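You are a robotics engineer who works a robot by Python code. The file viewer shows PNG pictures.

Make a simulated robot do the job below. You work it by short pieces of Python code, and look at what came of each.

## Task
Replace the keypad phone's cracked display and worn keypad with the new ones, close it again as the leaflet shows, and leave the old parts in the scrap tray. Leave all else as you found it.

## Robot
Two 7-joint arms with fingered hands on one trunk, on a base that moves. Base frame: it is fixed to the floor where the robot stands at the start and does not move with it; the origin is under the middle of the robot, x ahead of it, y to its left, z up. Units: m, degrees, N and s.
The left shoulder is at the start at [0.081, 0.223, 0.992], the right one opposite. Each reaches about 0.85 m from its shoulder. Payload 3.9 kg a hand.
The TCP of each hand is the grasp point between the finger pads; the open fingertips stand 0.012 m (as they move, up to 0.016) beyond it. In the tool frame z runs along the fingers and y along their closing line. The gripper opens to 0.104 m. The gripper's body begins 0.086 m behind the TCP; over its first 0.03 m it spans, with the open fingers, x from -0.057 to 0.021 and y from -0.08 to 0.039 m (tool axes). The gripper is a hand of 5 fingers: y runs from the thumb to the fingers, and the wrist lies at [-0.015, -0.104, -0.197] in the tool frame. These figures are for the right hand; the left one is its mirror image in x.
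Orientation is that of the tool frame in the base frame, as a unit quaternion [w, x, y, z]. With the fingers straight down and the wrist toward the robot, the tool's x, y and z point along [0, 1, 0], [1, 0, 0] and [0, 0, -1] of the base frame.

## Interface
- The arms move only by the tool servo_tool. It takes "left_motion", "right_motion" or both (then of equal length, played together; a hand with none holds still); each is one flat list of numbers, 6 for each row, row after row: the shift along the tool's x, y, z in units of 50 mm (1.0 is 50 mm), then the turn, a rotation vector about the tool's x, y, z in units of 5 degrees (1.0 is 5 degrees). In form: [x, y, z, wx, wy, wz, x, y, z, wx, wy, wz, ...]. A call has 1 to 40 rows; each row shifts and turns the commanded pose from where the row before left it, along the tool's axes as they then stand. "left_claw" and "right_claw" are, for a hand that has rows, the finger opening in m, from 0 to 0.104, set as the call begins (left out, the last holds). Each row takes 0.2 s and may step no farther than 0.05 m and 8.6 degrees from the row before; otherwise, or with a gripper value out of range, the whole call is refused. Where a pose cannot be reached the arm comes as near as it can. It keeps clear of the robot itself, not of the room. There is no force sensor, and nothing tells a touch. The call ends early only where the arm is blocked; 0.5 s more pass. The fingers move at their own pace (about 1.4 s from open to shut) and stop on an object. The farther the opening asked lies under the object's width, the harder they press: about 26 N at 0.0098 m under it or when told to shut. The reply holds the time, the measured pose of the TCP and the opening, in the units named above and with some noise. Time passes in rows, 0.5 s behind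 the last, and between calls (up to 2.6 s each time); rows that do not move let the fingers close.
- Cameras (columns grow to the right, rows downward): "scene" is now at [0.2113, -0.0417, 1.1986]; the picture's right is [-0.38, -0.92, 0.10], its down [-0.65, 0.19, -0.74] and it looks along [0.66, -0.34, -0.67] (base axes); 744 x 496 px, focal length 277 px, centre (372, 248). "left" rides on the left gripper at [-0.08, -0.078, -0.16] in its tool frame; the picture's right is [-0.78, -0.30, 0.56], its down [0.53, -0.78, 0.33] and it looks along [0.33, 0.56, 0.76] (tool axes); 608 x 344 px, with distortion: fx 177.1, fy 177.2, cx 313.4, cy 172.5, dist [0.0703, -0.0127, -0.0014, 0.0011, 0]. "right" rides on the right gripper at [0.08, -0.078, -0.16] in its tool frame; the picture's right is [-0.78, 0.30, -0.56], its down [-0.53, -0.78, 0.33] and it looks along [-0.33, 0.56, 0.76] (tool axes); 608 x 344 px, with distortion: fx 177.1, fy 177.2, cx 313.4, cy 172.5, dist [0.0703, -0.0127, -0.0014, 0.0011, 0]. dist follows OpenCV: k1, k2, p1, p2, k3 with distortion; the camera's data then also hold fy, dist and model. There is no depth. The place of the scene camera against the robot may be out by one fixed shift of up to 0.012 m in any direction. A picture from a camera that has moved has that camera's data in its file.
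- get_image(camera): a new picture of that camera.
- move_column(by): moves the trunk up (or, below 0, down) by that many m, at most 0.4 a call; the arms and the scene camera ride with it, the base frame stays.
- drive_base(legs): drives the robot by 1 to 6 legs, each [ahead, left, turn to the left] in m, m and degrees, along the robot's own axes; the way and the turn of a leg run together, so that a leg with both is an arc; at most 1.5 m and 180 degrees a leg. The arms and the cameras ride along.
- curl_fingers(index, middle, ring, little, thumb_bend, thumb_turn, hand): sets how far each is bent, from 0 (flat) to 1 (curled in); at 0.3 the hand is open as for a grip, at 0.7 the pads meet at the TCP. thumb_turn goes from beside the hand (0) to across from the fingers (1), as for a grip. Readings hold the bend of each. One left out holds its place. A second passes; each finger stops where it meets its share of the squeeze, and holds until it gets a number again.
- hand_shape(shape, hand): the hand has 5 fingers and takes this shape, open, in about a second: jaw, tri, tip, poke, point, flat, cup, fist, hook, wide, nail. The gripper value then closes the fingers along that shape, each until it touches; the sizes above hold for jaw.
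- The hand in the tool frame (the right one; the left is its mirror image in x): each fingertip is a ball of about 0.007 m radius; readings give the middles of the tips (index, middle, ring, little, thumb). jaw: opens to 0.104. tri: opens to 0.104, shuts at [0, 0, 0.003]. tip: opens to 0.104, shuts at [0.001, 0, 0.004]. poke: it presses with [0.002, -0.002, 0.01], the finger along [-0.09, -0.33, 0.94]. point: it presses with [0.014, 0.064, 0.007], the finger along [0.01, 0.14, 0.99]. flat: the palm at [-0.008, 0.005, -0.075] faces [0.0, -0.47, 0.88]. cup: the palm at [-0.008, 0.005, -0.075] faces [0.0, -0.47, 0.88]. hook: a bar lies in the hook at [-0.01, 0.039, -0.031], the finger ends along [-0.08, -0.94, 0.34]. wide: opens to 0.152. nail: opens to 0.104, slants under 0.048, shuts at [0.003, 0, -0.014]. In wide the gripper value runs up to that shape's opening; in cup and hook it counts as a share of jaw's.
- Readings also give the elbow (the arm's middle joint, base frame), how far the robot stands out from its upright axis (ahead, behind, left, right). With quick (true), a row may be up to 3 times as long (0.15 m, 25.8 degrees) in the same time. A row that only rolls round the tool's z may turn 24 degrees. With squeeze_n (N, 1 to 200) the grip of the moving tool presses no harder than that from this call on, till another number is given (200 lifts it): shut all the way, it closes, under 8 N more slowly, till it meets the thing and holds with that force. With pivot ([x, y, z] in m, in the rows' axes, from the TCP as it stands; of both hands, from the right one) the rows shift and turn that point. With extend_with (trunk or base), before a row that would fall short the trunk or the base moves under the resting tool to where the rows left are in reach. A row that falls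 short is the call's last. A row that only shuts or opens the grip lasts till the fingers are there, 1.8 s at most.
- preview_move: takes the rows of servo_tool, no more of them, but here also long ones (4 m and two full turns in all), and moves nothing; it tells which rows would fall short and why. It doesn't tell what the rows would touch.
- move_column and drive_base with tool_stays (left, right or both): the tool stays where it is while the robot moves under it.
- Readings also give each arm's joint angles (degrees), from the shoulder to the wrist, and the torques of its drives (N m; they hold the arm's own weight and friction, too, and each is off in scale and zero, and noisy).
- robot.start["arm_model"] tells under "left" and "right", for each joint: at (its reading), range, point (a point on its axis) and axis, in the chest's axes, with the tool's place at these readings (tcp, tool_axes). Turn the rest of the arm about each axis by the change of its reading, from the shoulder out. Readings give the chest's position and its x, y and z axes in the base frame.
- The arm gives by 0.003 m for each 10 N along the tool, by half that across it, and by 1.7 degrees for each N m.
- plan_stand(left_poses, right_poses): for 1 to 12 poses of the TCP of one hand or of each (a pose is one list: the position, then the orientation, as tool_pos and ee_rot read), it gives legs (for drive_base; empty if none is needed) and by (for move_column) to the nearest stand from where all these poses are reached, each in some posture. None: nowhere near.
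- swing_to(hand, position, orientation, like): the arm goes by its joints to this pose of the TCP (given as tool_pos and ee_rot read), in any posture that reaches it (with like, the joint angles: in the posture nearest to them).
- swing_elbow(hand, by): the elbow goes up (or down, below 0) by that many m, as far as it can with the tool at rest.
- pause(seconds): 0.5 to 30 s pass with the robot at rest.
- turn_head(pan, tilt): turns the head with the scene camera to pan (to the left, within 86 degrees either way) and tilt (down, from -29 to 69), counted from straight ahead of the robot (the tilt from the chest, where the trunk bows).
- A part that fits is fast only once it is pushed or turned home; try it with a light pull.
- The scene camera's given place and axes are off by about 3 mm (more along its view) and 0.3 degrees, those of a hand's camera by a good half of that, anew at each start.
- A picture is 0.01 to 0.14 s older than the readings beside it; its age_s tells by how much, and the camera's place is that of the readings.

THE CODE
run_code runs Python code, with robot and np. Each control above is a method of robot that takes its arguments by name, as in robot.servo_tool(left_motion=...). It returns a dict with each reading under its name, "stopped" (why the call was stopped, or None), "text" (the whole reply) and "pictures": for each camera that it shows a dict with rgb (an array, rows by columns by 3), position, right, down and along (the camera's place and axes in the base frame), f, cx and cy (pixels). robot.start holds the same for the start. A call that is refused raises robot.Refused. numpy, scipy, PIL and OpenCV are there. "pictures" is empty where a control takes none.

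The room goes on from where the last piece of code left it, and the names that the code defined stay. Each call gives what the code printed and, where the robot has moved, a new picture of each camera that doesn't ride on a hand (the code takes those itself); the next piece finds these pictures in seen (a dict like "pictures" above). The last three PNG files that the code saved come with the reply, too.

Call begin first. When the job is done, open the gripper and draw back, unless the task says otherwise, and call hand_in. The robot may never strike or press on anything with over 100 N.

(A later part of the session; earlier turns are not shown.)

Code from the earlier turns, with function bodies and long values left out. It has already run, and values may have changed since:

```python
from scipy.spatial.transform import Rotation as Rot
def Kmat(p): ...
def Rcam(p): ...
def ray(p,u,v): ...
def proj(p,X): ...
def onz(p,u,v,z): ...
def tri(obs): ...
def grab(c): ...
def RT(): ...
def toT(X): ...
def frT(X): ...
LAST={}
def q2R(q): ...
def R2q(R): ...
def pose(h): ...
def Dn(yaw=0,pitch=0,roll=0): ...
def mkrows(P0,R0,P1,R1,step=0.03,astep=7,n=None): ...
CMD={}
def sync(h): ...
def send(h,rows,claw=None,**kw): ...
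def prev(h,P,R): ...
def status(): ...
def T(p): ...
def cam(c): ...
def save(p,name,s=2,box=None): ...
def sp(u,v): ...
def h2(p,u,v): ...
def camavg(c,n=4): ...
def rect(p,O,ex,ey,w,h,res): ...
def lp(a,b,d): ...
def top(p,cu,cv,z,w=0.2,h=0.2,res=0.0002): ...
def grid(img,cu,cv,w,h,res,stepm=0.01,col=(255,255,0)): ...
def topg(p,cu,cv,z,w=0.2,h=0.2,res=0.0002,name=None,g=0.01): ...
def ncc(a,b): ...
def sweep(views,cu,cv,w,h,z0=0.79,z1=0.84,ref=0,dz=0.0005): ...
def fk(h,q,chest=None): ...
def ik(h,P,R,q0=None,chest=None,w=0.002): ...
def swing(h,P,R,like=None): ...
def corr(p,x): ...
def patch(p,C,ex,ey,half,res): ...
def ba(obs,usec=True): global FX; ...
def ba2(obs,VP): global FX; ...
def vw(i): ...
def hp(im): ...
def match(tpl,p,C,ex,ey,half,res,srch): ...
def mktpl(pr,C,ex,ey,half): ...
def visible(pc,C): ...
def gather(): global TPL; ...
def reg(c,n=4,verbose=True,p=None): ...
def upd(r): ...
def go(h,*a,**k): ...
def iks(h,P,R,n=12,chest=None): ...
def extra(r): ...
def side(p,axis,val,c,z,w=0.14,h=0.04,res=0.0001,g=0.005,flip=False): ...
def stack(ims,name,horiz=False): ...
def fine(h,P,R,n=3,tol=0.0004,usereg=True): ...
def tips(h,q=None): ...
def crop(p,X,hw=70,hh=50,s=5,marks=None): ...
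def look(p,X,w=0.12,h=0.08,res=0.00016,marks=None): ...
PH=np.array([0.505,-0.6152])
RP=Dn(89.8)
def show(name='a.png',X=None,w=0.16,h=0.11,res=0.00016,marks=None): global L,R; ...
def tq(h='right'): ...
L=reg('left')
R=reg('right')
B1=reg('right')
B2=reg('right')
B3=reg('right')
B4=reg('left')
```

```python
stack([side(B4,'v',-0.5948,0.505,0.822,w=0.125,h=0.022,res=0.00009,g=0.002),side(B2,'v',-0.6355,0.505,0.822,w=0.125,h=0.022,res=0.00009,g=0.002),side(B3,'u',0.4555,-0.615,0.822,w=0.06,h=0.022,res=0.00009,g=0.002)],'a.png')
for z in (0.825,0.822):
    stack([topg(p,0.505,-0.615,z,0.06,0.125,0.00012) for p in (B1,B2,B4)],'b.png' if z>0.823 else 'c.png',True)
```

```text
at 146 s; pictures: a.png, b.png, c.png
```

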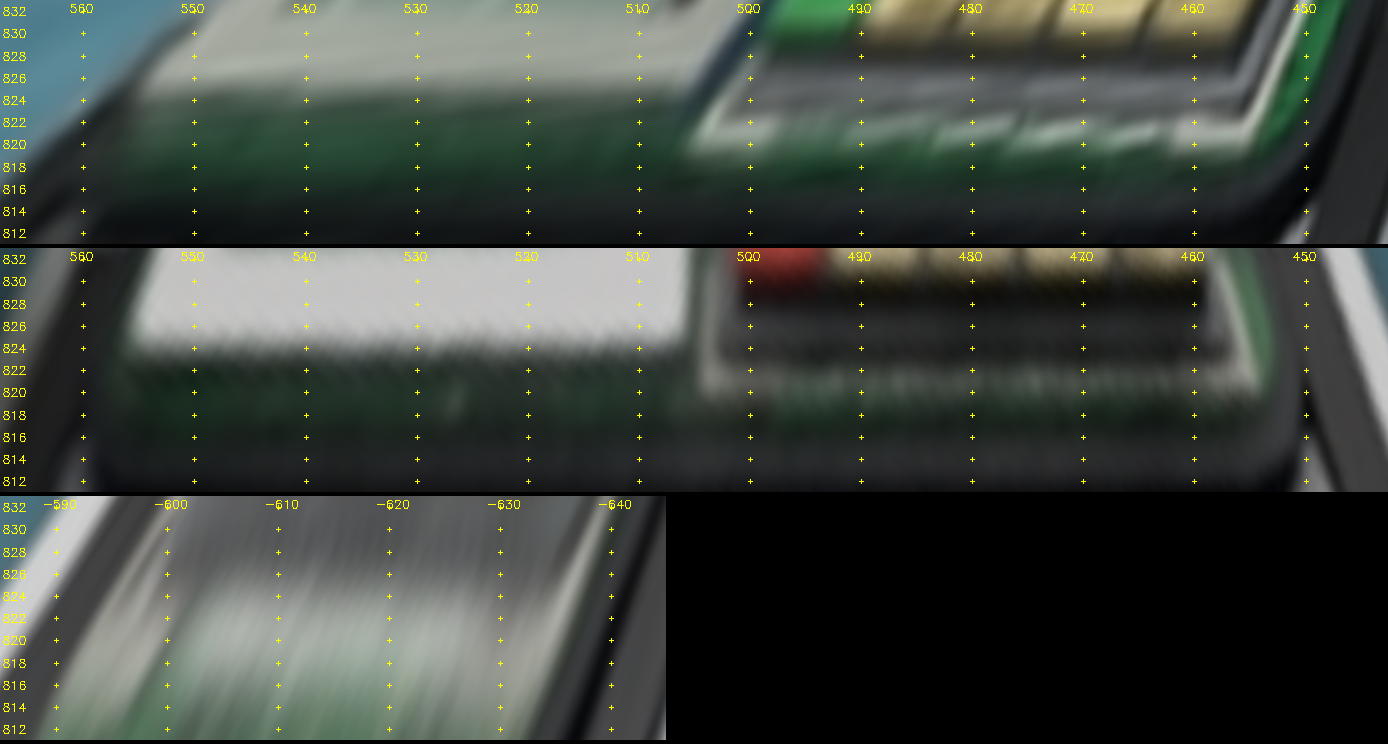

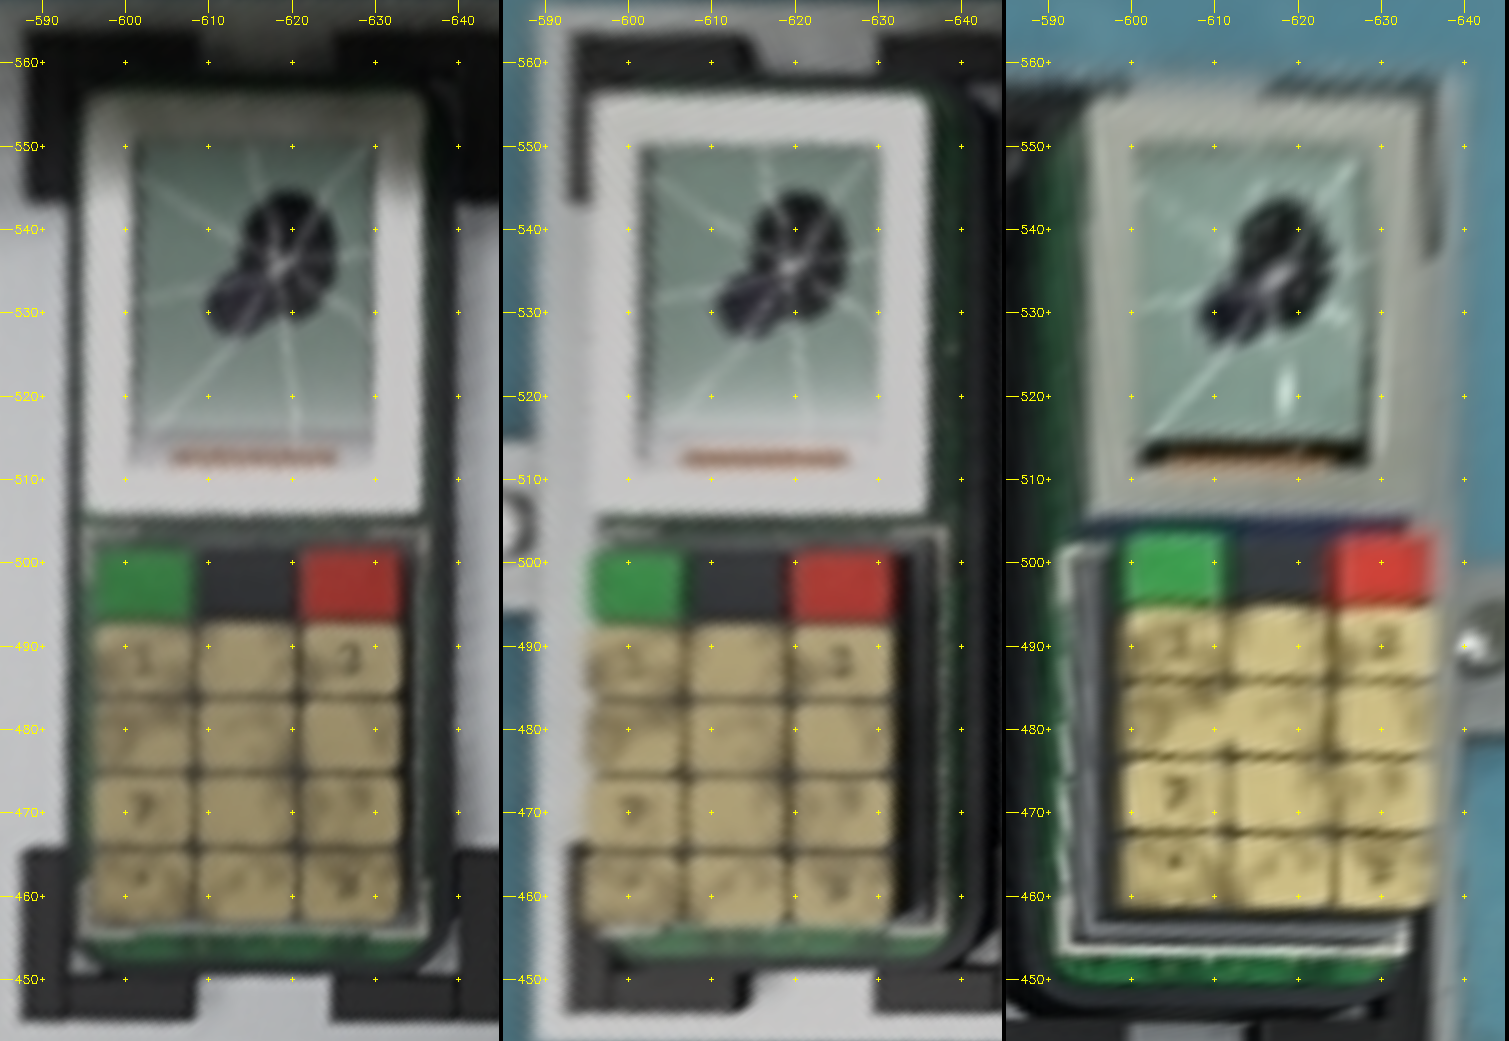

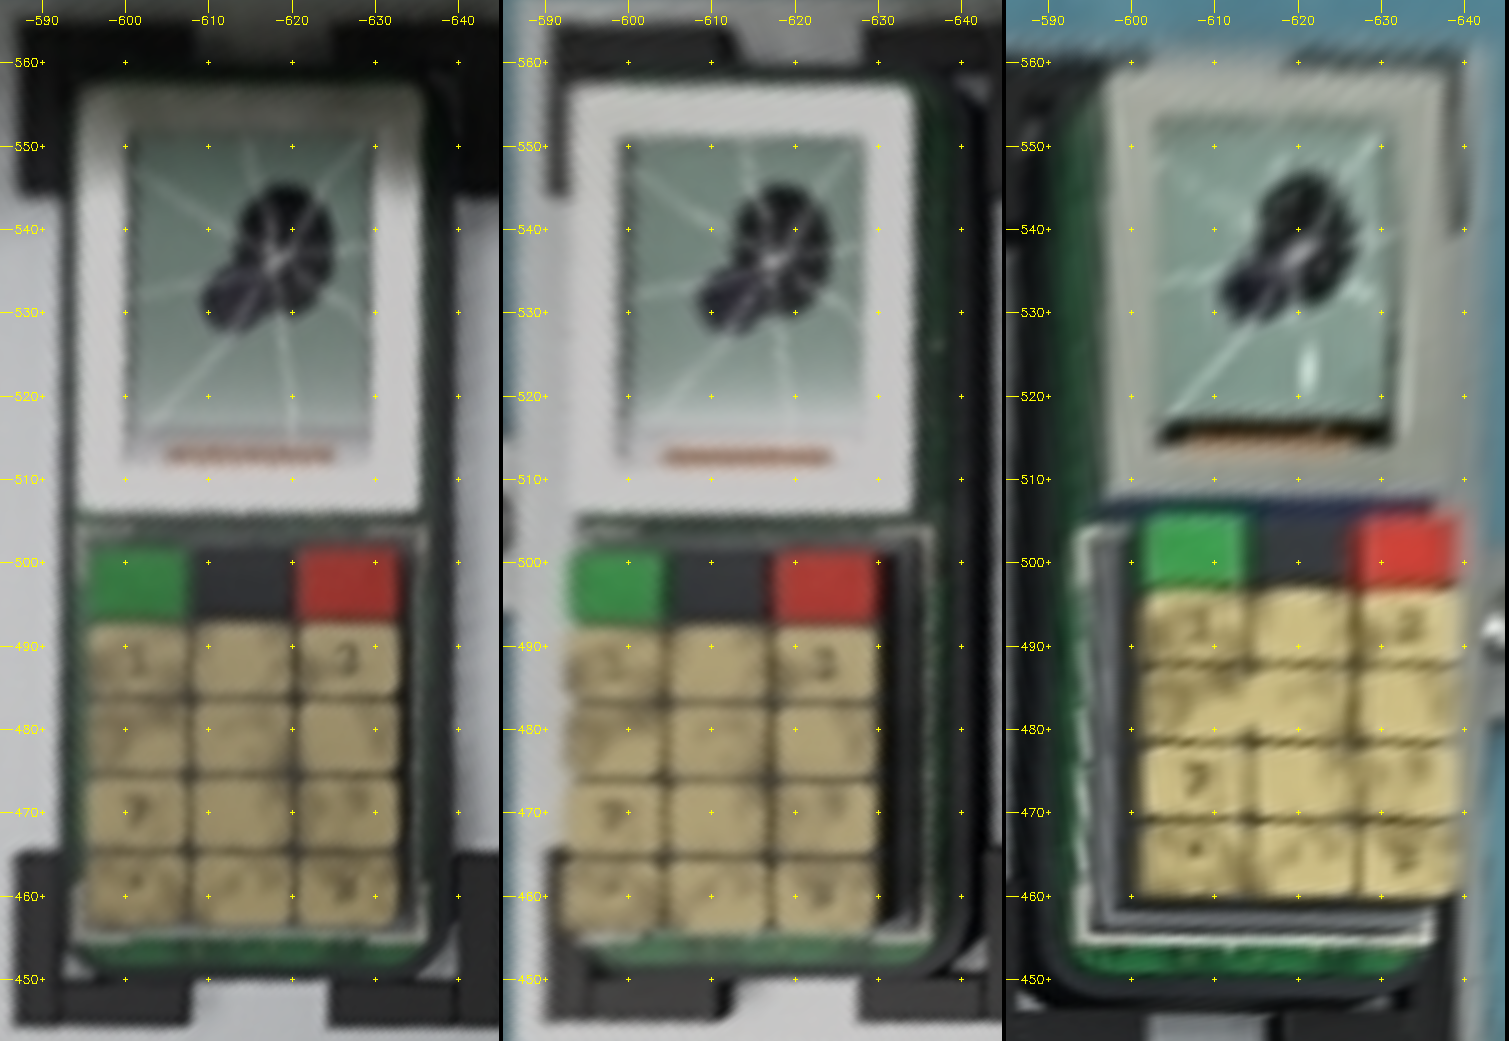

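```python
VL=([0.56,-0.47,0.87],Dn(-22,25))
go('left',*VL,wait=2)
go('right',[0.52,-0.66,0.89],Dn(70))
upd(robot.hand_shape(shape='tri',hand='right'))
KP=np.array([0.4795,-0.6151])
go('right',[*KP,0.86],RP,claw=0.052,wait=4)
status()
def rep(tag=''):
    q=reg('right',n=2,verbose=False); Pm=pose('right')[0]
    print(tag,'cmd',(CMD['right'][0]*1000).round(1),'read-cmd',((Pm-CMD['right'][0])*1000).round(1),'true-cmd',((q['tcp'][0]-CMD['right'][0])*1000).round(1),np.degrees(Rot.from_matrix(q['tcp'][1]@CMD['right'][1].T).as_rotvec()).round(2))
rep()
for d in [(0,0,0),(0,0,0),(1,0,0),(1,0,0),(-1,0,0),(-1,0,0),(0,1,0),(0,1,0),(0,-1,0),(0,-1,0),(0,0,-1),(0,0,-1),(0,0,-1),(0,0,-3),(0,0,-3)]:
    go('right',d=np.array(d)*0.001,wait=2,verbose=False); rep(str(d))
show('a.png',[*KP,0.835])
```

```text
left at [ 0.5614 -0.4695  0.8704] err mm [1.4 0.5 0.4] deg [-0.2  0.1  0.2] gap 0.0
right at [ 0.5216 -0.6597  0.8898] err mm [ 1.6  0.3 -0.2] deg [-0.4 -0.1 -0. ] gap 0.0196
right at [ 0.4802 -0.614   0.86  ] err mm [0.7 1.1 0. ] deg [-0.1 -0.1 -0.2] gap 0.0524
robot x, y, heading [0.1687, -0.2668, 21.1]
stands out [0.526, 0.434, 0.284, 0.606]
trunk travel left (down, up) [-0.144, 0.247]
left_joint angles [98.4, 3.5, -87.2, 108.8, -154.8, 86.0, -96.1]
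right_joint angles [69.1, 71.6, -40.4, 107.2, 116.2, -88.9, -54.6]
left [ 0.5614 -0.4696  0.8702] elbow [ 0.459  -0.0904  0.9909]
right [ 0.4802 -0.614   0.86  ] elbow [ 0.2337 -0.8419  0.96  ]
 cmd [ 479.5 -615.1  860. ] read-cmd [0.7 1.1 0. ] true-cmd [ 0.4  2.5 -0.6] [-0.01 -0.14 -0.19]
(0, 0, 0) cmd [ 479.5 -615.1  860. ] read-cmd [0.8 1.1 0.1] true-cmd [ 0.4  2.6 -0.4] [-0.01 -0.13 -0.21]
(0, 0, 0) cmd [ 479.5 -615.1  860. ] read-cmd [0.7 1.  0.1] true-cmd [ 0.4  2.4 -0.4] [-0.02 -0.12 -0.2 ]
(1, 0, 0) cmd [ 480.5 -615.1  860. ] read-cmd [ 0.8  0.8 -0.4] true-cmd [ 0.8  0.5 -1.1] [ 0.01 -0.1  -0.19]
(1, 0, 0) cmd [ 481.5 -615.1  860. ] read-cmd [-0.2 -0.3 -1.4] true-cmd [ 0.2  0.8 -2.3] [-0.05 -0.07 -0.21]
(-1, 0, 0) cmd [ 480.5 -615.1  860. ] read-cmd [ 0.7 -0.2 -1.3] true-cmd [ 1.1  0.8 -2.3] [-0.05 -0.08 -0.2 ]
(-1, 0, 0) cmd [ 479.5 -615.1  860. ] read-cmd [ 0.8 -0.2 -0.7] true-cmd [ 0.5  0.2 -1.8] [-0.11 -0.28 -0.24]
(0, 1, 0) cmd [ 479.5 -614.1  860. ] read-cmd [ 0.7  0.1 -0.1] true-cmd [1.2 1.2 0.3] [-0.07 -0.21 -0.3 ]
(0, 1, 0) cmd [ 479.5 -613.1  860. ] read-cmd [ 0.9  0.5 -0.5] true-cmd [ 1.8  1.2 -1.2] [-0.03 -0.14 -0.3 ]
(0, -1, 0) cmd [ 479.5 -614.1  860. ] read-cmd [ 1.   1.1 -0.8] true-cmd [ 1.9  1.8 -1.4] [-0.03 -0.13 -0.33]
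(0, -1, 0) cmd [ 479.5 -615.1  860. ] read-cmd [ 0.3  0.4 -1.1] true-cmd [ 0.8  0.5 -0.8] [-0.1  -0.33 -0.21]
(0, 0, -1) cmd [ 479.5 -615.1  859. ] read-cmd [ 0.7 -0.4  0.7] true-cmd [0.3 0.5 0.7] [-0.06 -0.09 -0.25]
(0, 0, -1) cmd [ 479.5 -615.1  858. ] read-cmd [ 0.6  0.5 -1.7] true-cmd [ 0.3 -0.4 -1.9] [-0.06 -0.17 -0.26]
(0, 0, -1) cmd [ 479.5 -615.1  857. ] read-cmd [ 0.7  0.7 -0.7] true-cmd [ 0.3 -0.3 -0.9] [-0.04 -0.18 -0.25]
(0, 0, -3) cmd [ 479.5 -615.1  854. ] read-cmd [ 1.7  0.2 -1. ] true-cmd [ 1.8  0.3 -1. ] [-0.07 -0.15 -0.17]
(0, 0, -3) cmd [ 479.5 -615.1  851. ] read-cmd [ 2.7  0.6 -0.6] true-cmd [ 2.6  1.8 -1. ] [-0.08 -0.06 -0.29]
left reg n 12 in 12 med 0.07 true tcp [ 0.561  -0.4687  0.8705] minus read mm [-0.5  0.8  0.3]
right reg n 10 in 9 med 0.22 true tcp [ 0.4821 -0.6133  0.85  ] minus read mm [-0.1  1.2 -0.4]
at 163 s; pictures: scene, a.png
```

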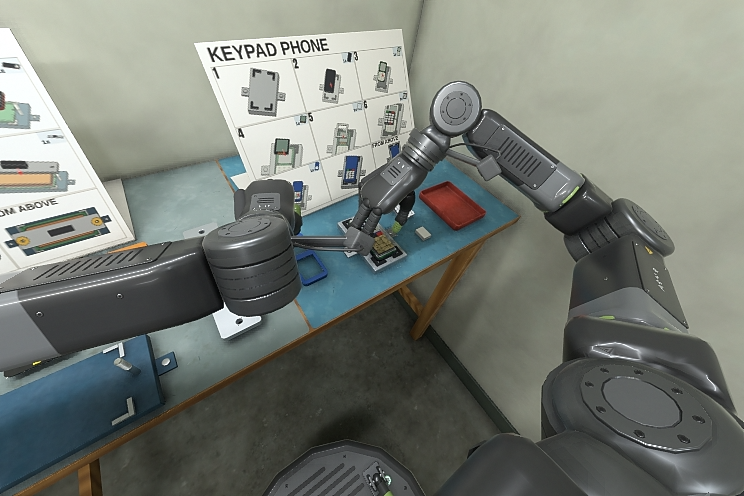

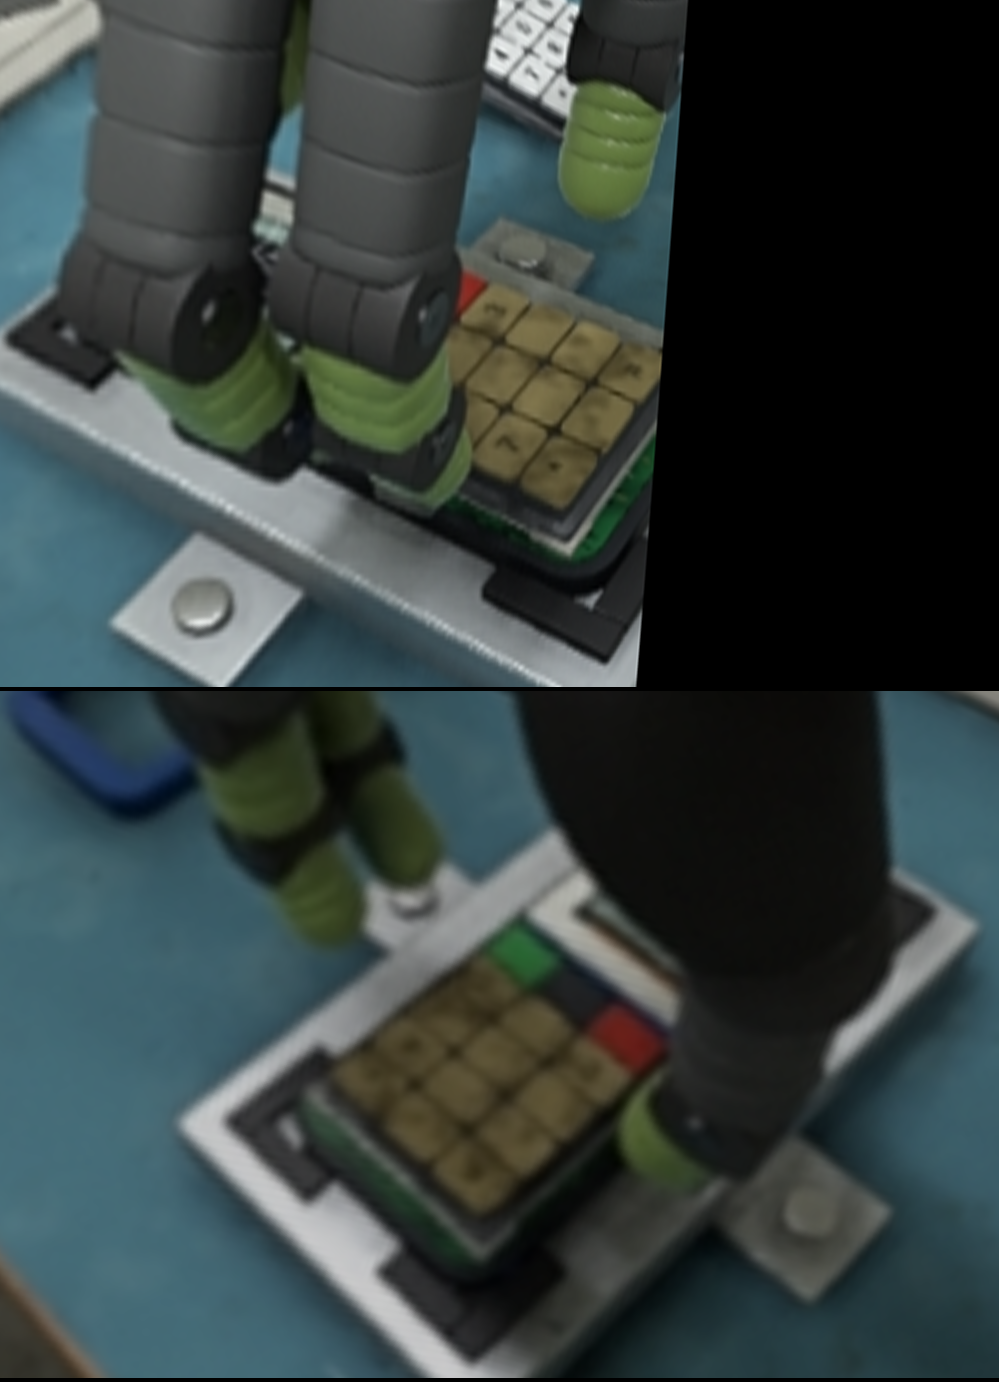

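```python
VL=([0.55,-0.47,0.87],Dn(-32,25))
go('left',*VL,wait=1)
fine('right',[KP[0]+0.001,KP[1],0.842],RP,tol=0.0008)
go('right',d=[0,0,-0.009],step=0.005,wait=2)
R=fine('right',[KP[0]+0.001,KP[1],0.833],RP,tol=0.001,n=2)
go('right',claw=0.0,squeeze_n=8,wait=8)
print(LAST['right_fingertips'],tq())
show('a.png',[*KP,0.828],0.12,0.08,0.00013)
for i in range(3):
    go('right',d=[0,0,0.002],wait=1); print(tq())
show('b.png',[*KP,0.828],0.12,0.08,0.00013)
```

```text
left at [ 0.5535 -0.4697  0.8706] err mm [3.5 0.3 0.6] deg [ 0.  -0.1  0.5] gap 0.0
right true [ 0.4814 -0.6162  0.8432] err mm [ 0.9 -1.1  1.2] [0.06 0.09 0.39]
right at [ 0.481  -0.6182  0.8325] err mm [ 1.2  0.1 -0.4] deg [ 0.2  0.1 -0. ] gap 0.0524
right true [ 0.4801 -0.6144  0.8341] err mm [-0.4  0.7  1.1] [-0.01  0.17 -0.29]
right at [ 0.4804 -0.6149  0.8337] err mm [1.  0.9 0. ] deg [ 0.2  0.1 -0.1] gap 0.031
[[0.0095, 0.0218, 0.0037], [-0.0081, 0.0221, 0.0044], [-0.0251, -0.0063, -0.0619], [-0.0364, -0.0077, -0.0669], [-0.0002, -0.0237, 0.003]] [ 9.45  6.05  8.37  0.37  0.11 -0.03 -0.05]
left reg n 14 in 13 med 0.12 true tcp [ 0.5525 -0.4688  0.8708] minus read mm [-1.1  0.7  0.2]
right reg n 11 in 8 med 0.19 true tcp [ 0.4811 -0.615   0.8338] minus read mm [ 0.7 -0.1  0.1]
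right at [ 0.4796 -0.6149  0.835 ] err mm [ 0.2  0.9 -0.7] deg [ 0.2  0.2 -0.1] gap 0.0304
[10.81  5.98  9.8   0.77  0.5   0.02 -0.01]
right at [ 0.48   -0.6147  0.8374] err mm [ 0.6  1.2 -0.3] deg [ 0.2  0.1 -0.1] gap 0.0294
[ 9.83  6.07  8.6  -0.14 -0.01 -0.32 -0.07]
right at [ 0.481  -0.6156  0.8401] err mm [1.6 0.3 0.4] deg [0.2 0.1 0. ] gap 0.0271
[ 9.95  6.53  8.73  0.14 -0.01 -0.26 -0.06]
left reg n 14 in 13 med 0.12 true tcp [ 0.551  -0.4674  0.8707] minus read mm [-1.1  0.7  0.1]
right reg n 11 in 8 med 0.14 true tcp [ 0.4805 -0.6155  0.8407] minus read mm [-0.6  0.1  0.6]
at 173 s; pictures: scene, a.png, b.png
```

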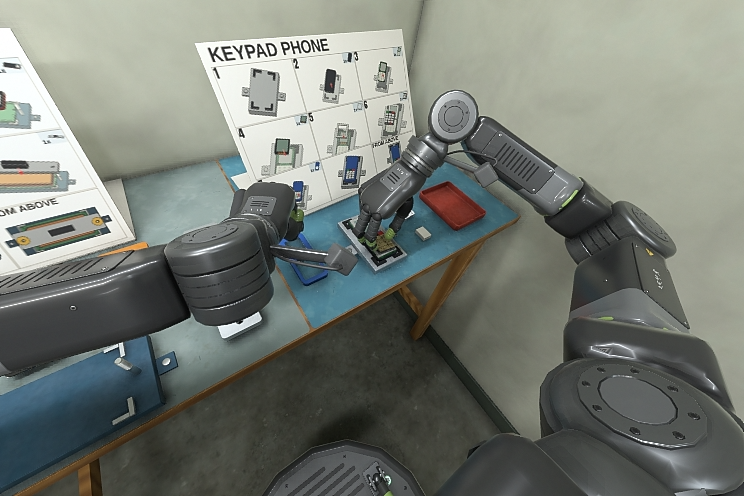

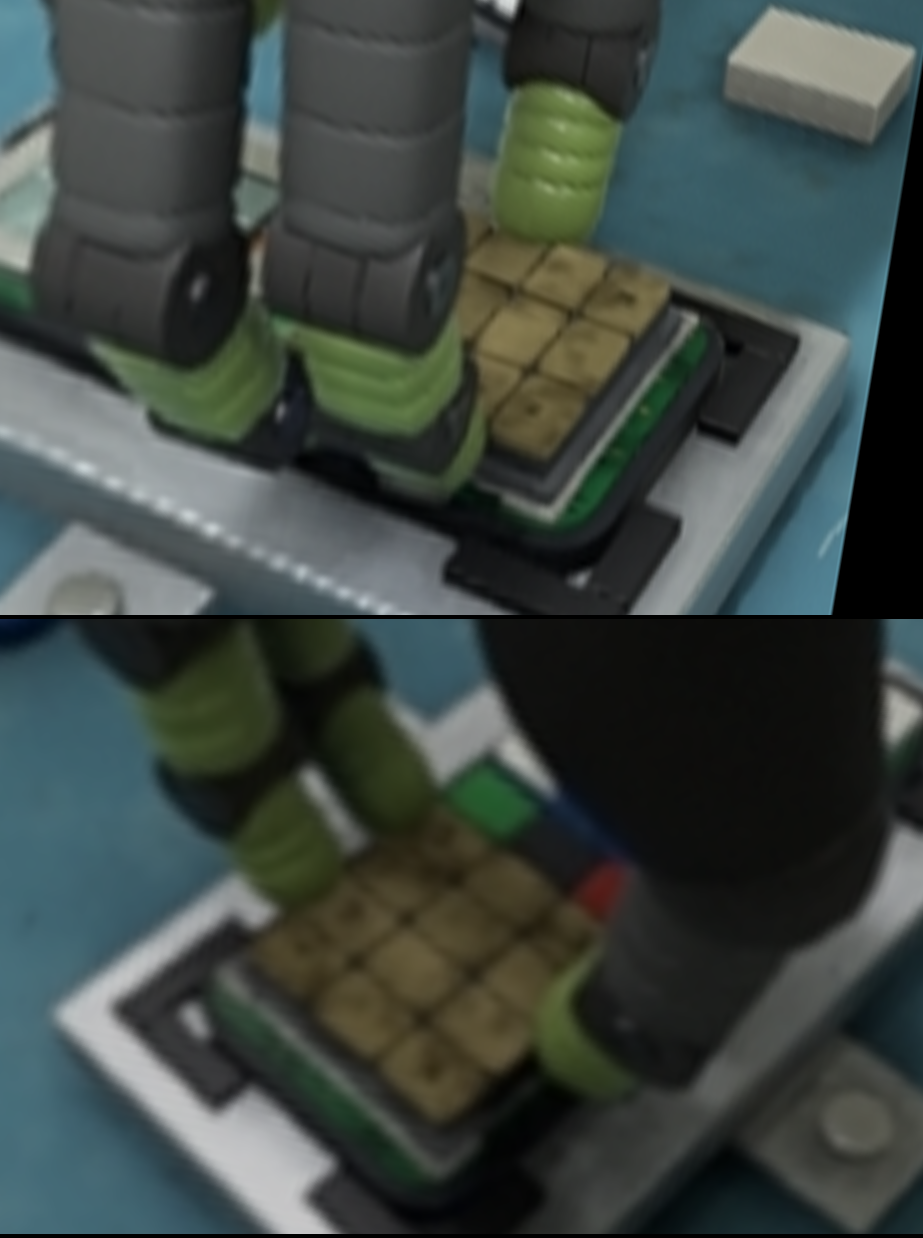

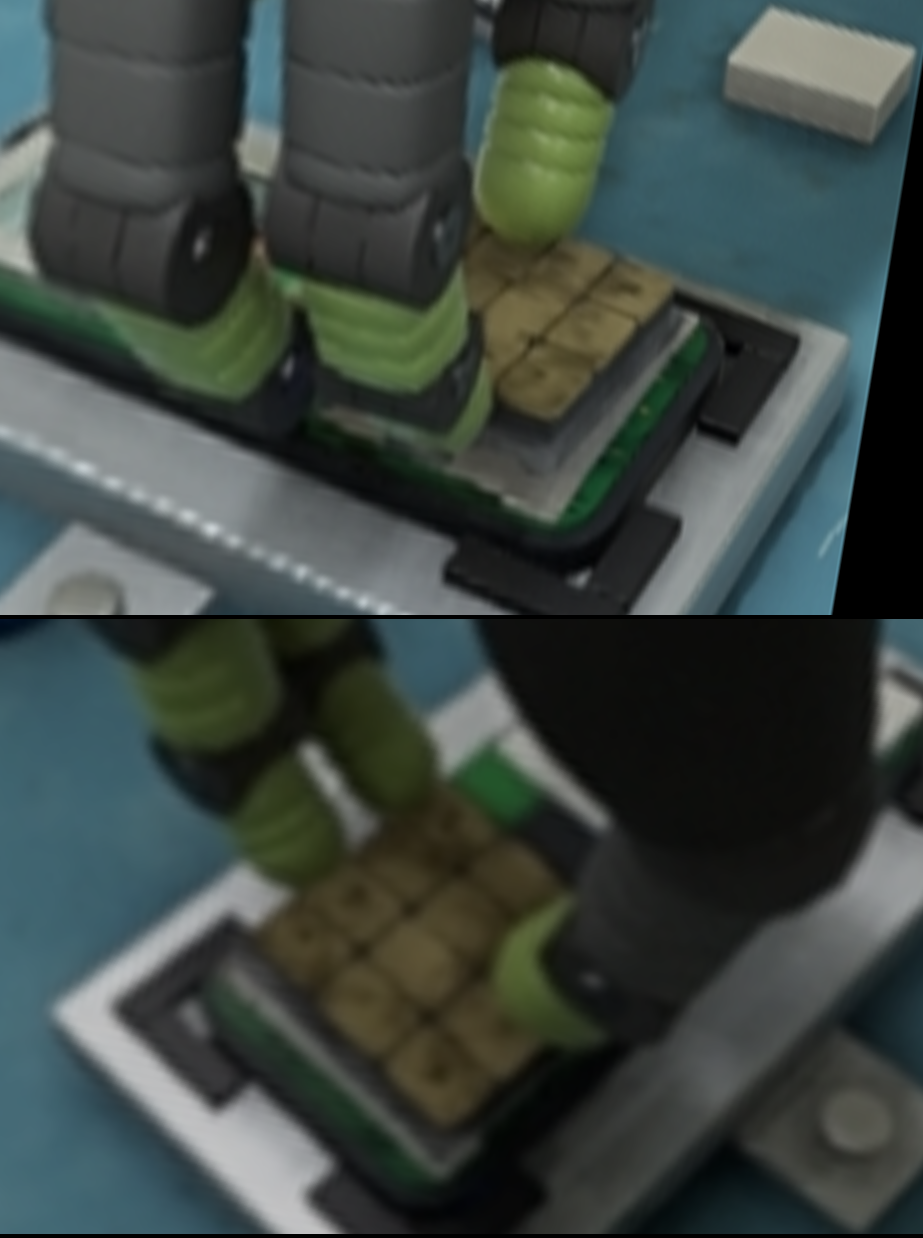

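```python
go('right',d=[0,0,-0.002],wait=1)
go('right',claw=0.052,wait=5)
L=reg('left');R=reg('right')
tp=tips('right',R); print(tp)
stack([look(p,[*KP,0.828],0.12,0.08,0.00013,marks=tp[[0,1,4]]) for p in (L,R)],'a.png')
stack([topg(p,0.48,-0.615,0.828,0.07,0.07,0.00012) for p in (L,R)],'b.png',True)
```

```text
right at [ 0.4808 -0.6156  0.8396] err mm [1.4 0.2 1.9] deg [ 0.4  0.1 -0.1] gap 0.0271
right at [ 0.4811 -0.6157  0.8369] err mm [ 1.7  0.1 -0.8] deg [ 0.4  0.2 -0.1] gap 0.0521
left reg n 14 in 13 med 0.13 true tcp [ 0.551  -0.4675  0.8707] minus read mm [-1.1  0.7  0.2]
right reg n 9 in 8 med 0.19 true tcp [ 0.4816 -0.6157  0.8362] minus read mm [ 0.5  0.  -0.7]
[[ 0.4729 -0.583   0.8319]
 [ 0.4905 -0.5821  0.8321]
 [ 0.5068 -0.6222  0.8922]
 [ 0.5179 -0.6243  0.8985]
 [ 0.4821 -0.65    0.8334]]
at 176 s; pictures: scene, a.png, b.png
```

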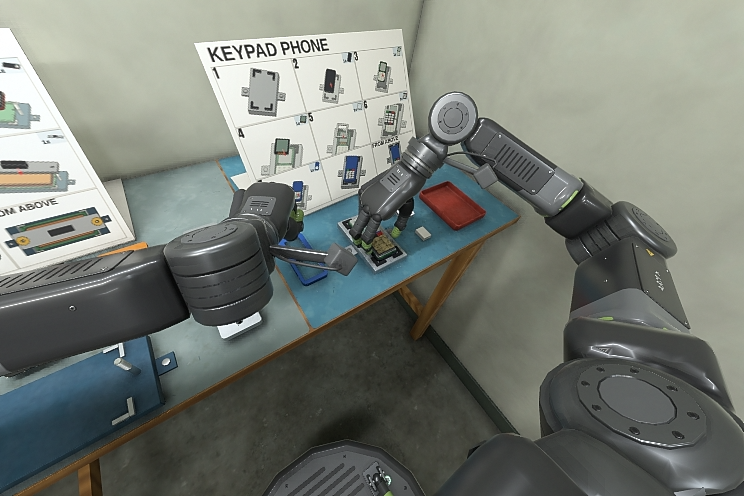

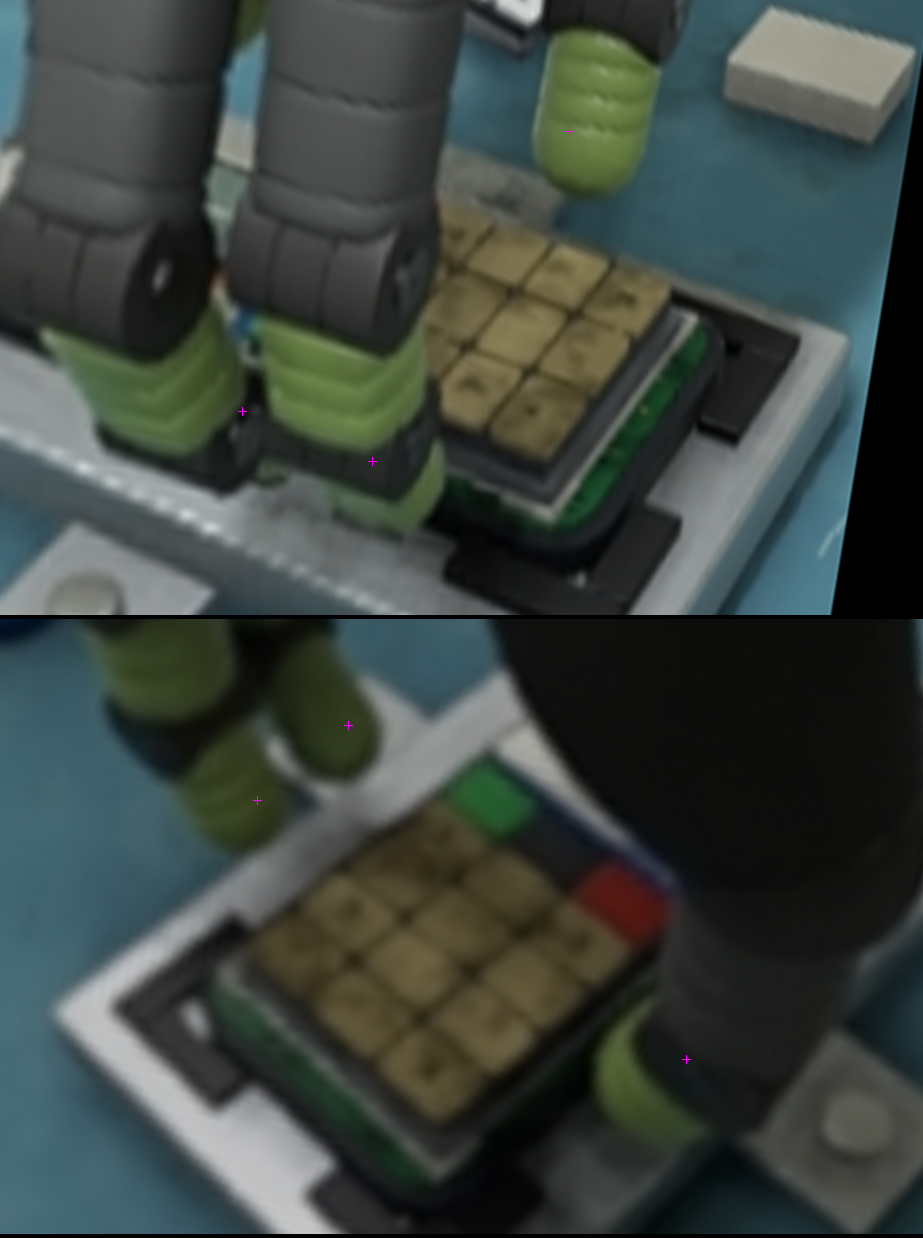

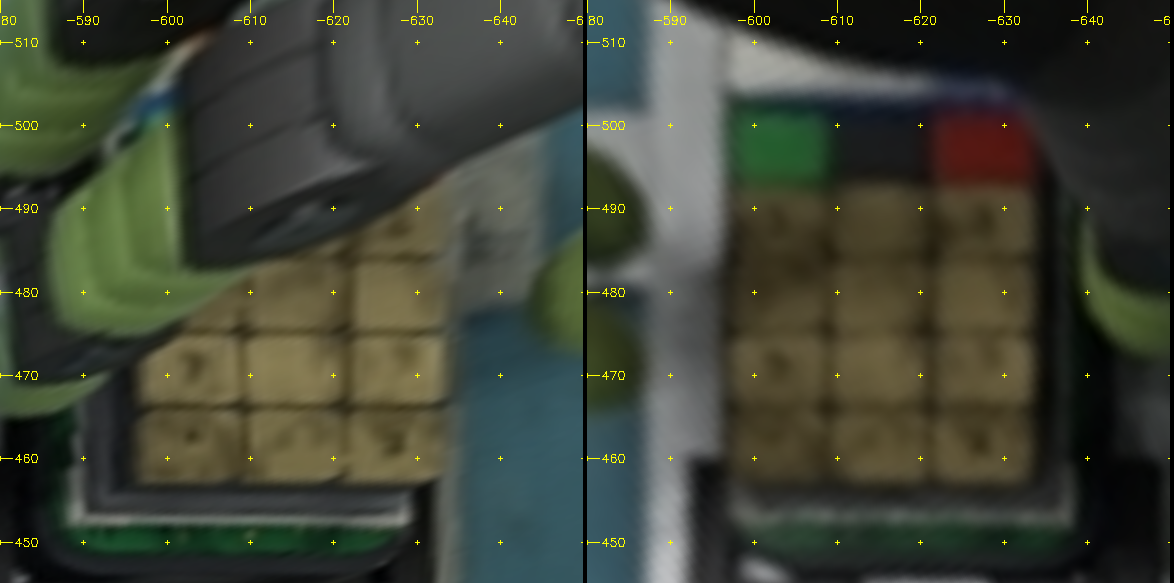

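```python
go('right',d=[-0.001,0,-0.006],wait=1)
for i in range(8):
    go('right',d=[0,0,-0.001],wait=1,verbose=False)
    q=reg('right',n=1,verbose=False)
    print('cmd %.4f read %.4f true %.4f'%(CMD['right'][0][2],pose('right')[0][2],q['tcp'][0][2]),tq(),[t[2] for t in LAST['right_fingertips']])
    if pose('right')[0][2]-CMD['right'][0][2]>0.0018: break
show('a.png',[*KP,0.822],0.12,0.08,0.00013)
go('right',d=[0,0,0.005],wait=1)
ims=[topg(p,0.455,-0.615,z,0.1,0.05,0.00015) for z in (0.812,0.814) for p in (vw(0),vw(1),vw(14))]
stack([np.hstack([ims[i],ims[i+3]]) for i in range(3)],'b.png')
```

```text
right at [ 0.479  -0.6156  0.8299] err mm [ 0.6  0.2 -1.8] deg [0.4 0.2 0. ] gap 0.0519
cmd 0.8307 read 0.8309 true 0.8304 [ 9.97  6.26  9.59  0.5   0.84  0.5  -0.05] [0.0043, 0.0041, -0.0561, -0.0624, 0.0027]
cmd 0.8297 read 0.8287 true 0.8281 [ 9.86  6.04  9.59  0.91  0.79  0.53 -0.01] [0.0043, 0.0041, -0.0561, -0.0624, 0.0027]
cmd 0.8287 read 0.8287 true 0.8286 [11.    5.69  9.66  0.63  0.72  0.36  0.04] [0.0043, 0.0041, -0.0561, -0.0624, 0.0027]
cmd 0.8277 read 0.8272 true 0.8274 [9.61 6.42 9.76 1.16 0.92 0.57 0.  ] [0.0043, 0.0041, -0.0561, -0.0624, 0.0027]
cmd 0.8267 read 0.8264 true 0.8266 [ 9.59  6.44  9.69  0.5   0.86  0.5  -0.03] [0.0043, 0.0041, -0.0561, -0.0624, 0.0027]
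cmd 0.8257 read 0.8261 true 0.8262 [ 9.07  6.14  8.65  0.39  0.39  0.34 -0.03] [0.0043, 0.0029, -0.0561, -0.0624, 0.0027]
cmd 0.8247 read 0.8260 true 0.8252 [ 8.71  6.16  8.23  0.56  0.3   0.4  -0.04] [0.0043, 0.0029, -0.0561, -0.0624, 0.0027]
cmd 0.8237 read 0.8261 true 0.8258 [ 8.06  6.03  7.33  0.48  0.04  0.29 -0.11] [0.0035, 0.0039, -0.0561, -0.0624, 0.0027]
left reg n 15 in 14 med 0.11 true tcp [ 0.5508 -0.4675  0.8706] minus read mm [-1.1  0.7  0.1]
right reg n 9 in 8 med 0.07 true tcp [ 0.4798 -0.6159  0.8257] minus read mm [ 0.6 -0.1 -0.4]
right at [ 0.4785 -0.6151  0.8269] err mm [ 0.1  0.7 -1.8] deg [ 0.4  0.2 -0.1] gap 0.0514
at 183 s; pictures: scene, a.png, b.png
```

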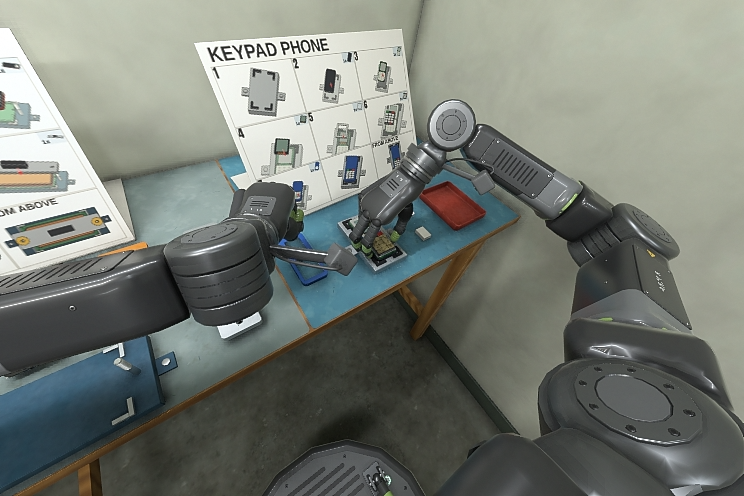

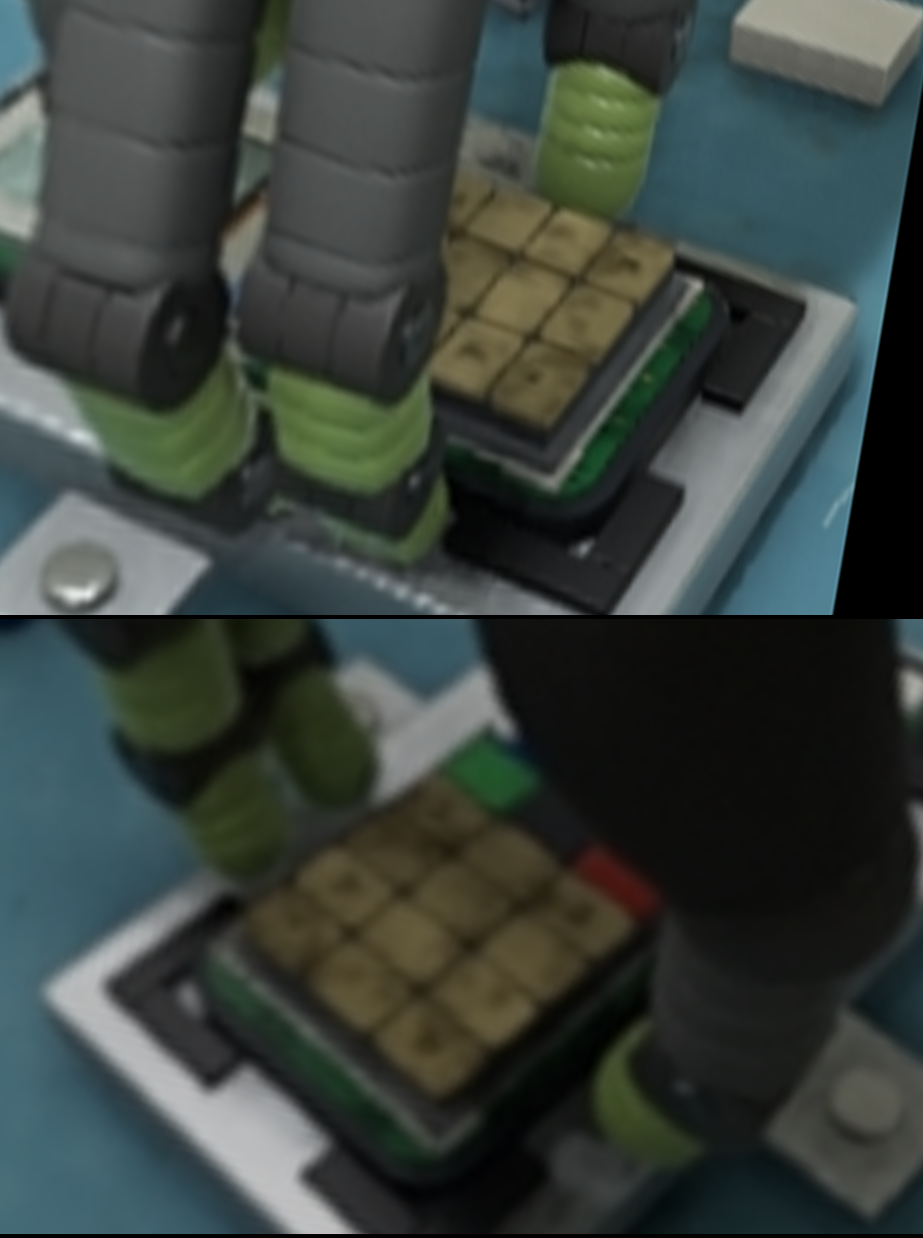

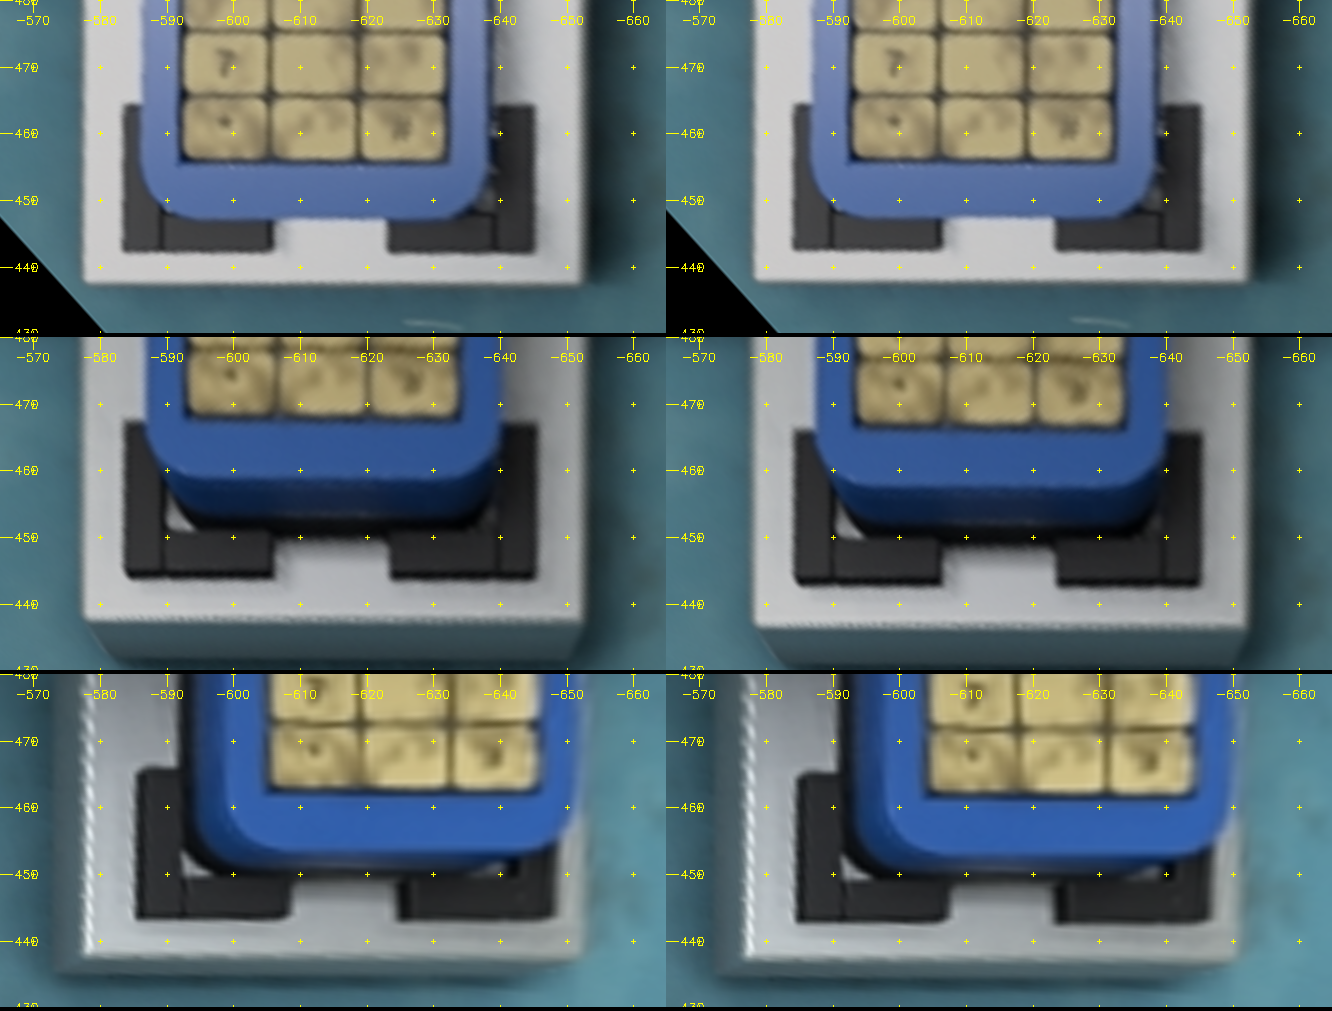

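```python
RK=Dn(89.8,1.2)
R=fine('right',[KP[0]+0.001,KP[1],0.830],RK,tol=0.0009,n=4)
go('right',claw=0.0,squeeze_n=8,wait=8)
print(LAST['right_fingertips'],tq())
for i in range(3):
    go('right',d=[0,0,0.002],wait=1); print(tq())
show('b.png',[*KP,0.828],0.12,0.08,0.00013)
```

```text
right true [ 0.4802 -0.615   0.8306] err mm [-0.3  0.1  0.6] [ 0.04 -0.27  0.02]
right at [ 0.4808 -0.6153  0.8308] err mm [ 1.2 -0.1  0.6] deg [-0.1 -0.   0.1] gap 0.0338
[[0.0096, 0.0229, 0.0038], [-0.008, 0.0249, 0.0037], [-0.0249, -0.0057, -0.0648], [-0.0367, -0.0061, -0.0697], [0.0, -0.0245, 0.0032]] [ 9.59  6.21  8.33  0.26 -0.09 -0.02 -0.06]
right at [ 0.4809 -0.6152  0.831 ] err mm [ 1.2  0.  -1.2] deg [-0.1 -0.   0. ] gap 0.0337
[10.7   6.4  10.4   1.    0.38  0.27 -0.04]
right at [ 0.4811 -0.6155  0.833 ] err mm [ 1.4 -0.3 -1.2] deg [-0.1 -0.   0. ] gap 0.033
[10.97  5.86  9.76  0.56  0.97  0.38 -0.02]
right at [ 0.4791 -0.6146  0.8358] err mm [-0.6  0.6 -0.4] deg [ 0.  -0.1  0.2] gap 0.0326
[10.61  5.32  9.71  0.57  0.96  0.33 -0.03]
left reg n 14 in 13 med 0.12 true tcp [ 0.5514 -0.4664  0.8714] minus read mm [-1.1  0.6  0.1]
right reg n 10 in 8 med 0.15 true tcp [ 0.4803 -0.6148  0.8353] minus read mm [ 1.2 -0.2 -0.5]
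at 189 s; pictures: scene, b.png
```

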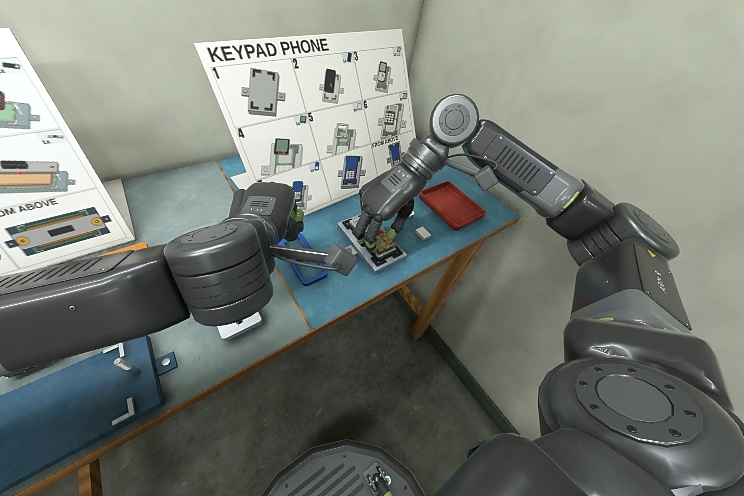

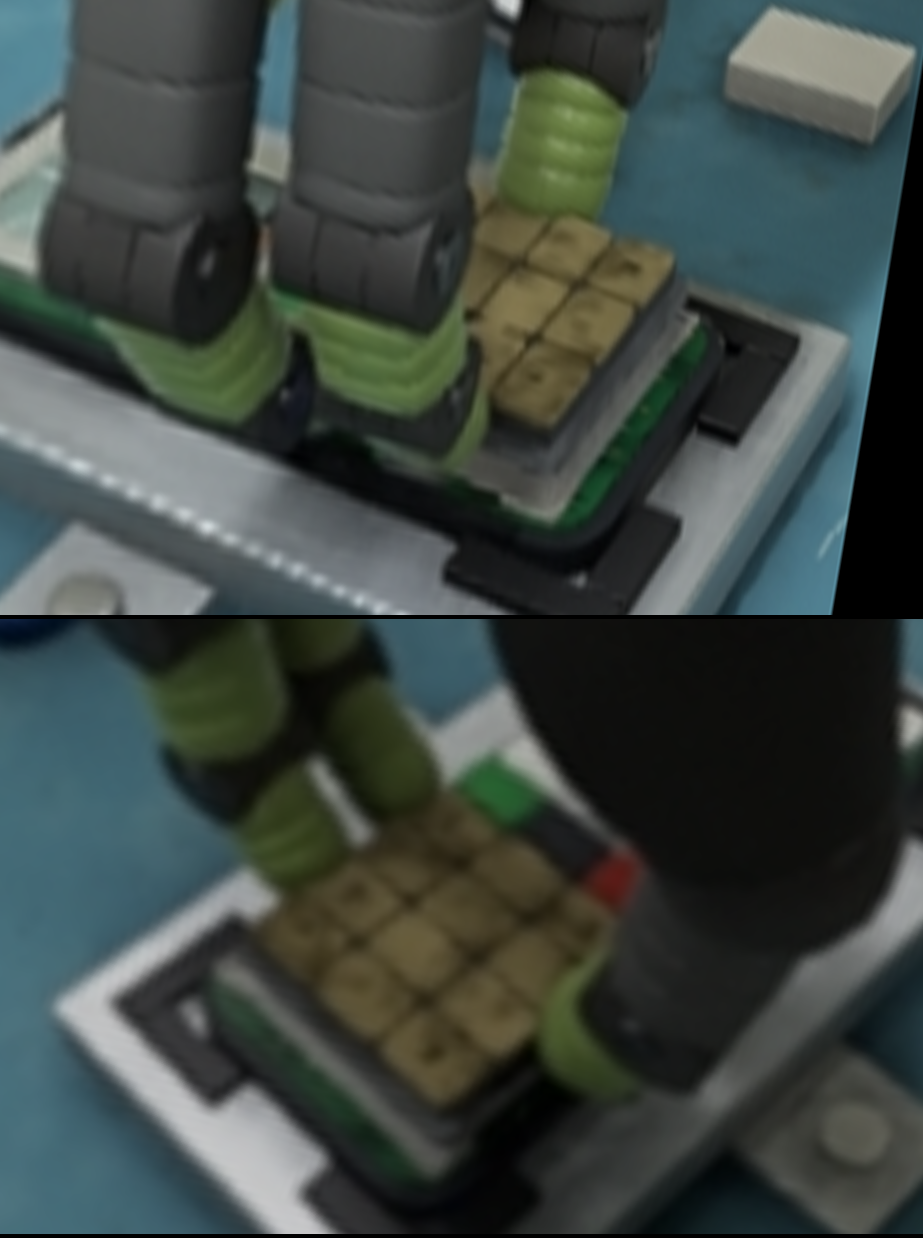

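```python
go('right',d=[0,0,0.03],step=0.008,wait=1)
show('a.png',[*KP,0.845],0.14,0.10,0.00016)
stack([topg(p,0.51,-0.83,0.812,0.16,0.2,0.0003,g=0.02) for p in (vw(2),vw(13),reg('scene'))],'b.png',True)
```

```text
right at [ 0.4808 -0.6166  0.8661] err mm [ 1.1 -1.3 -0.1] deg [ 0.  -0.1  0.2] gap 0.0326
left reg n 14 in 13 med 0.12 true tcp [ 0.5514 -0.4663  0.8714] minus read mm [-1.1  0.7  0.2]
right reg n 11 in 10 med 0.22 true tcp [ 0.4803 -0.6168  0.8653] minus read mm [-0.4 -0.2 -0.8]
scene reg n 15 med 0.13
at 190 s; pictures: scene, a.png, b.png
```

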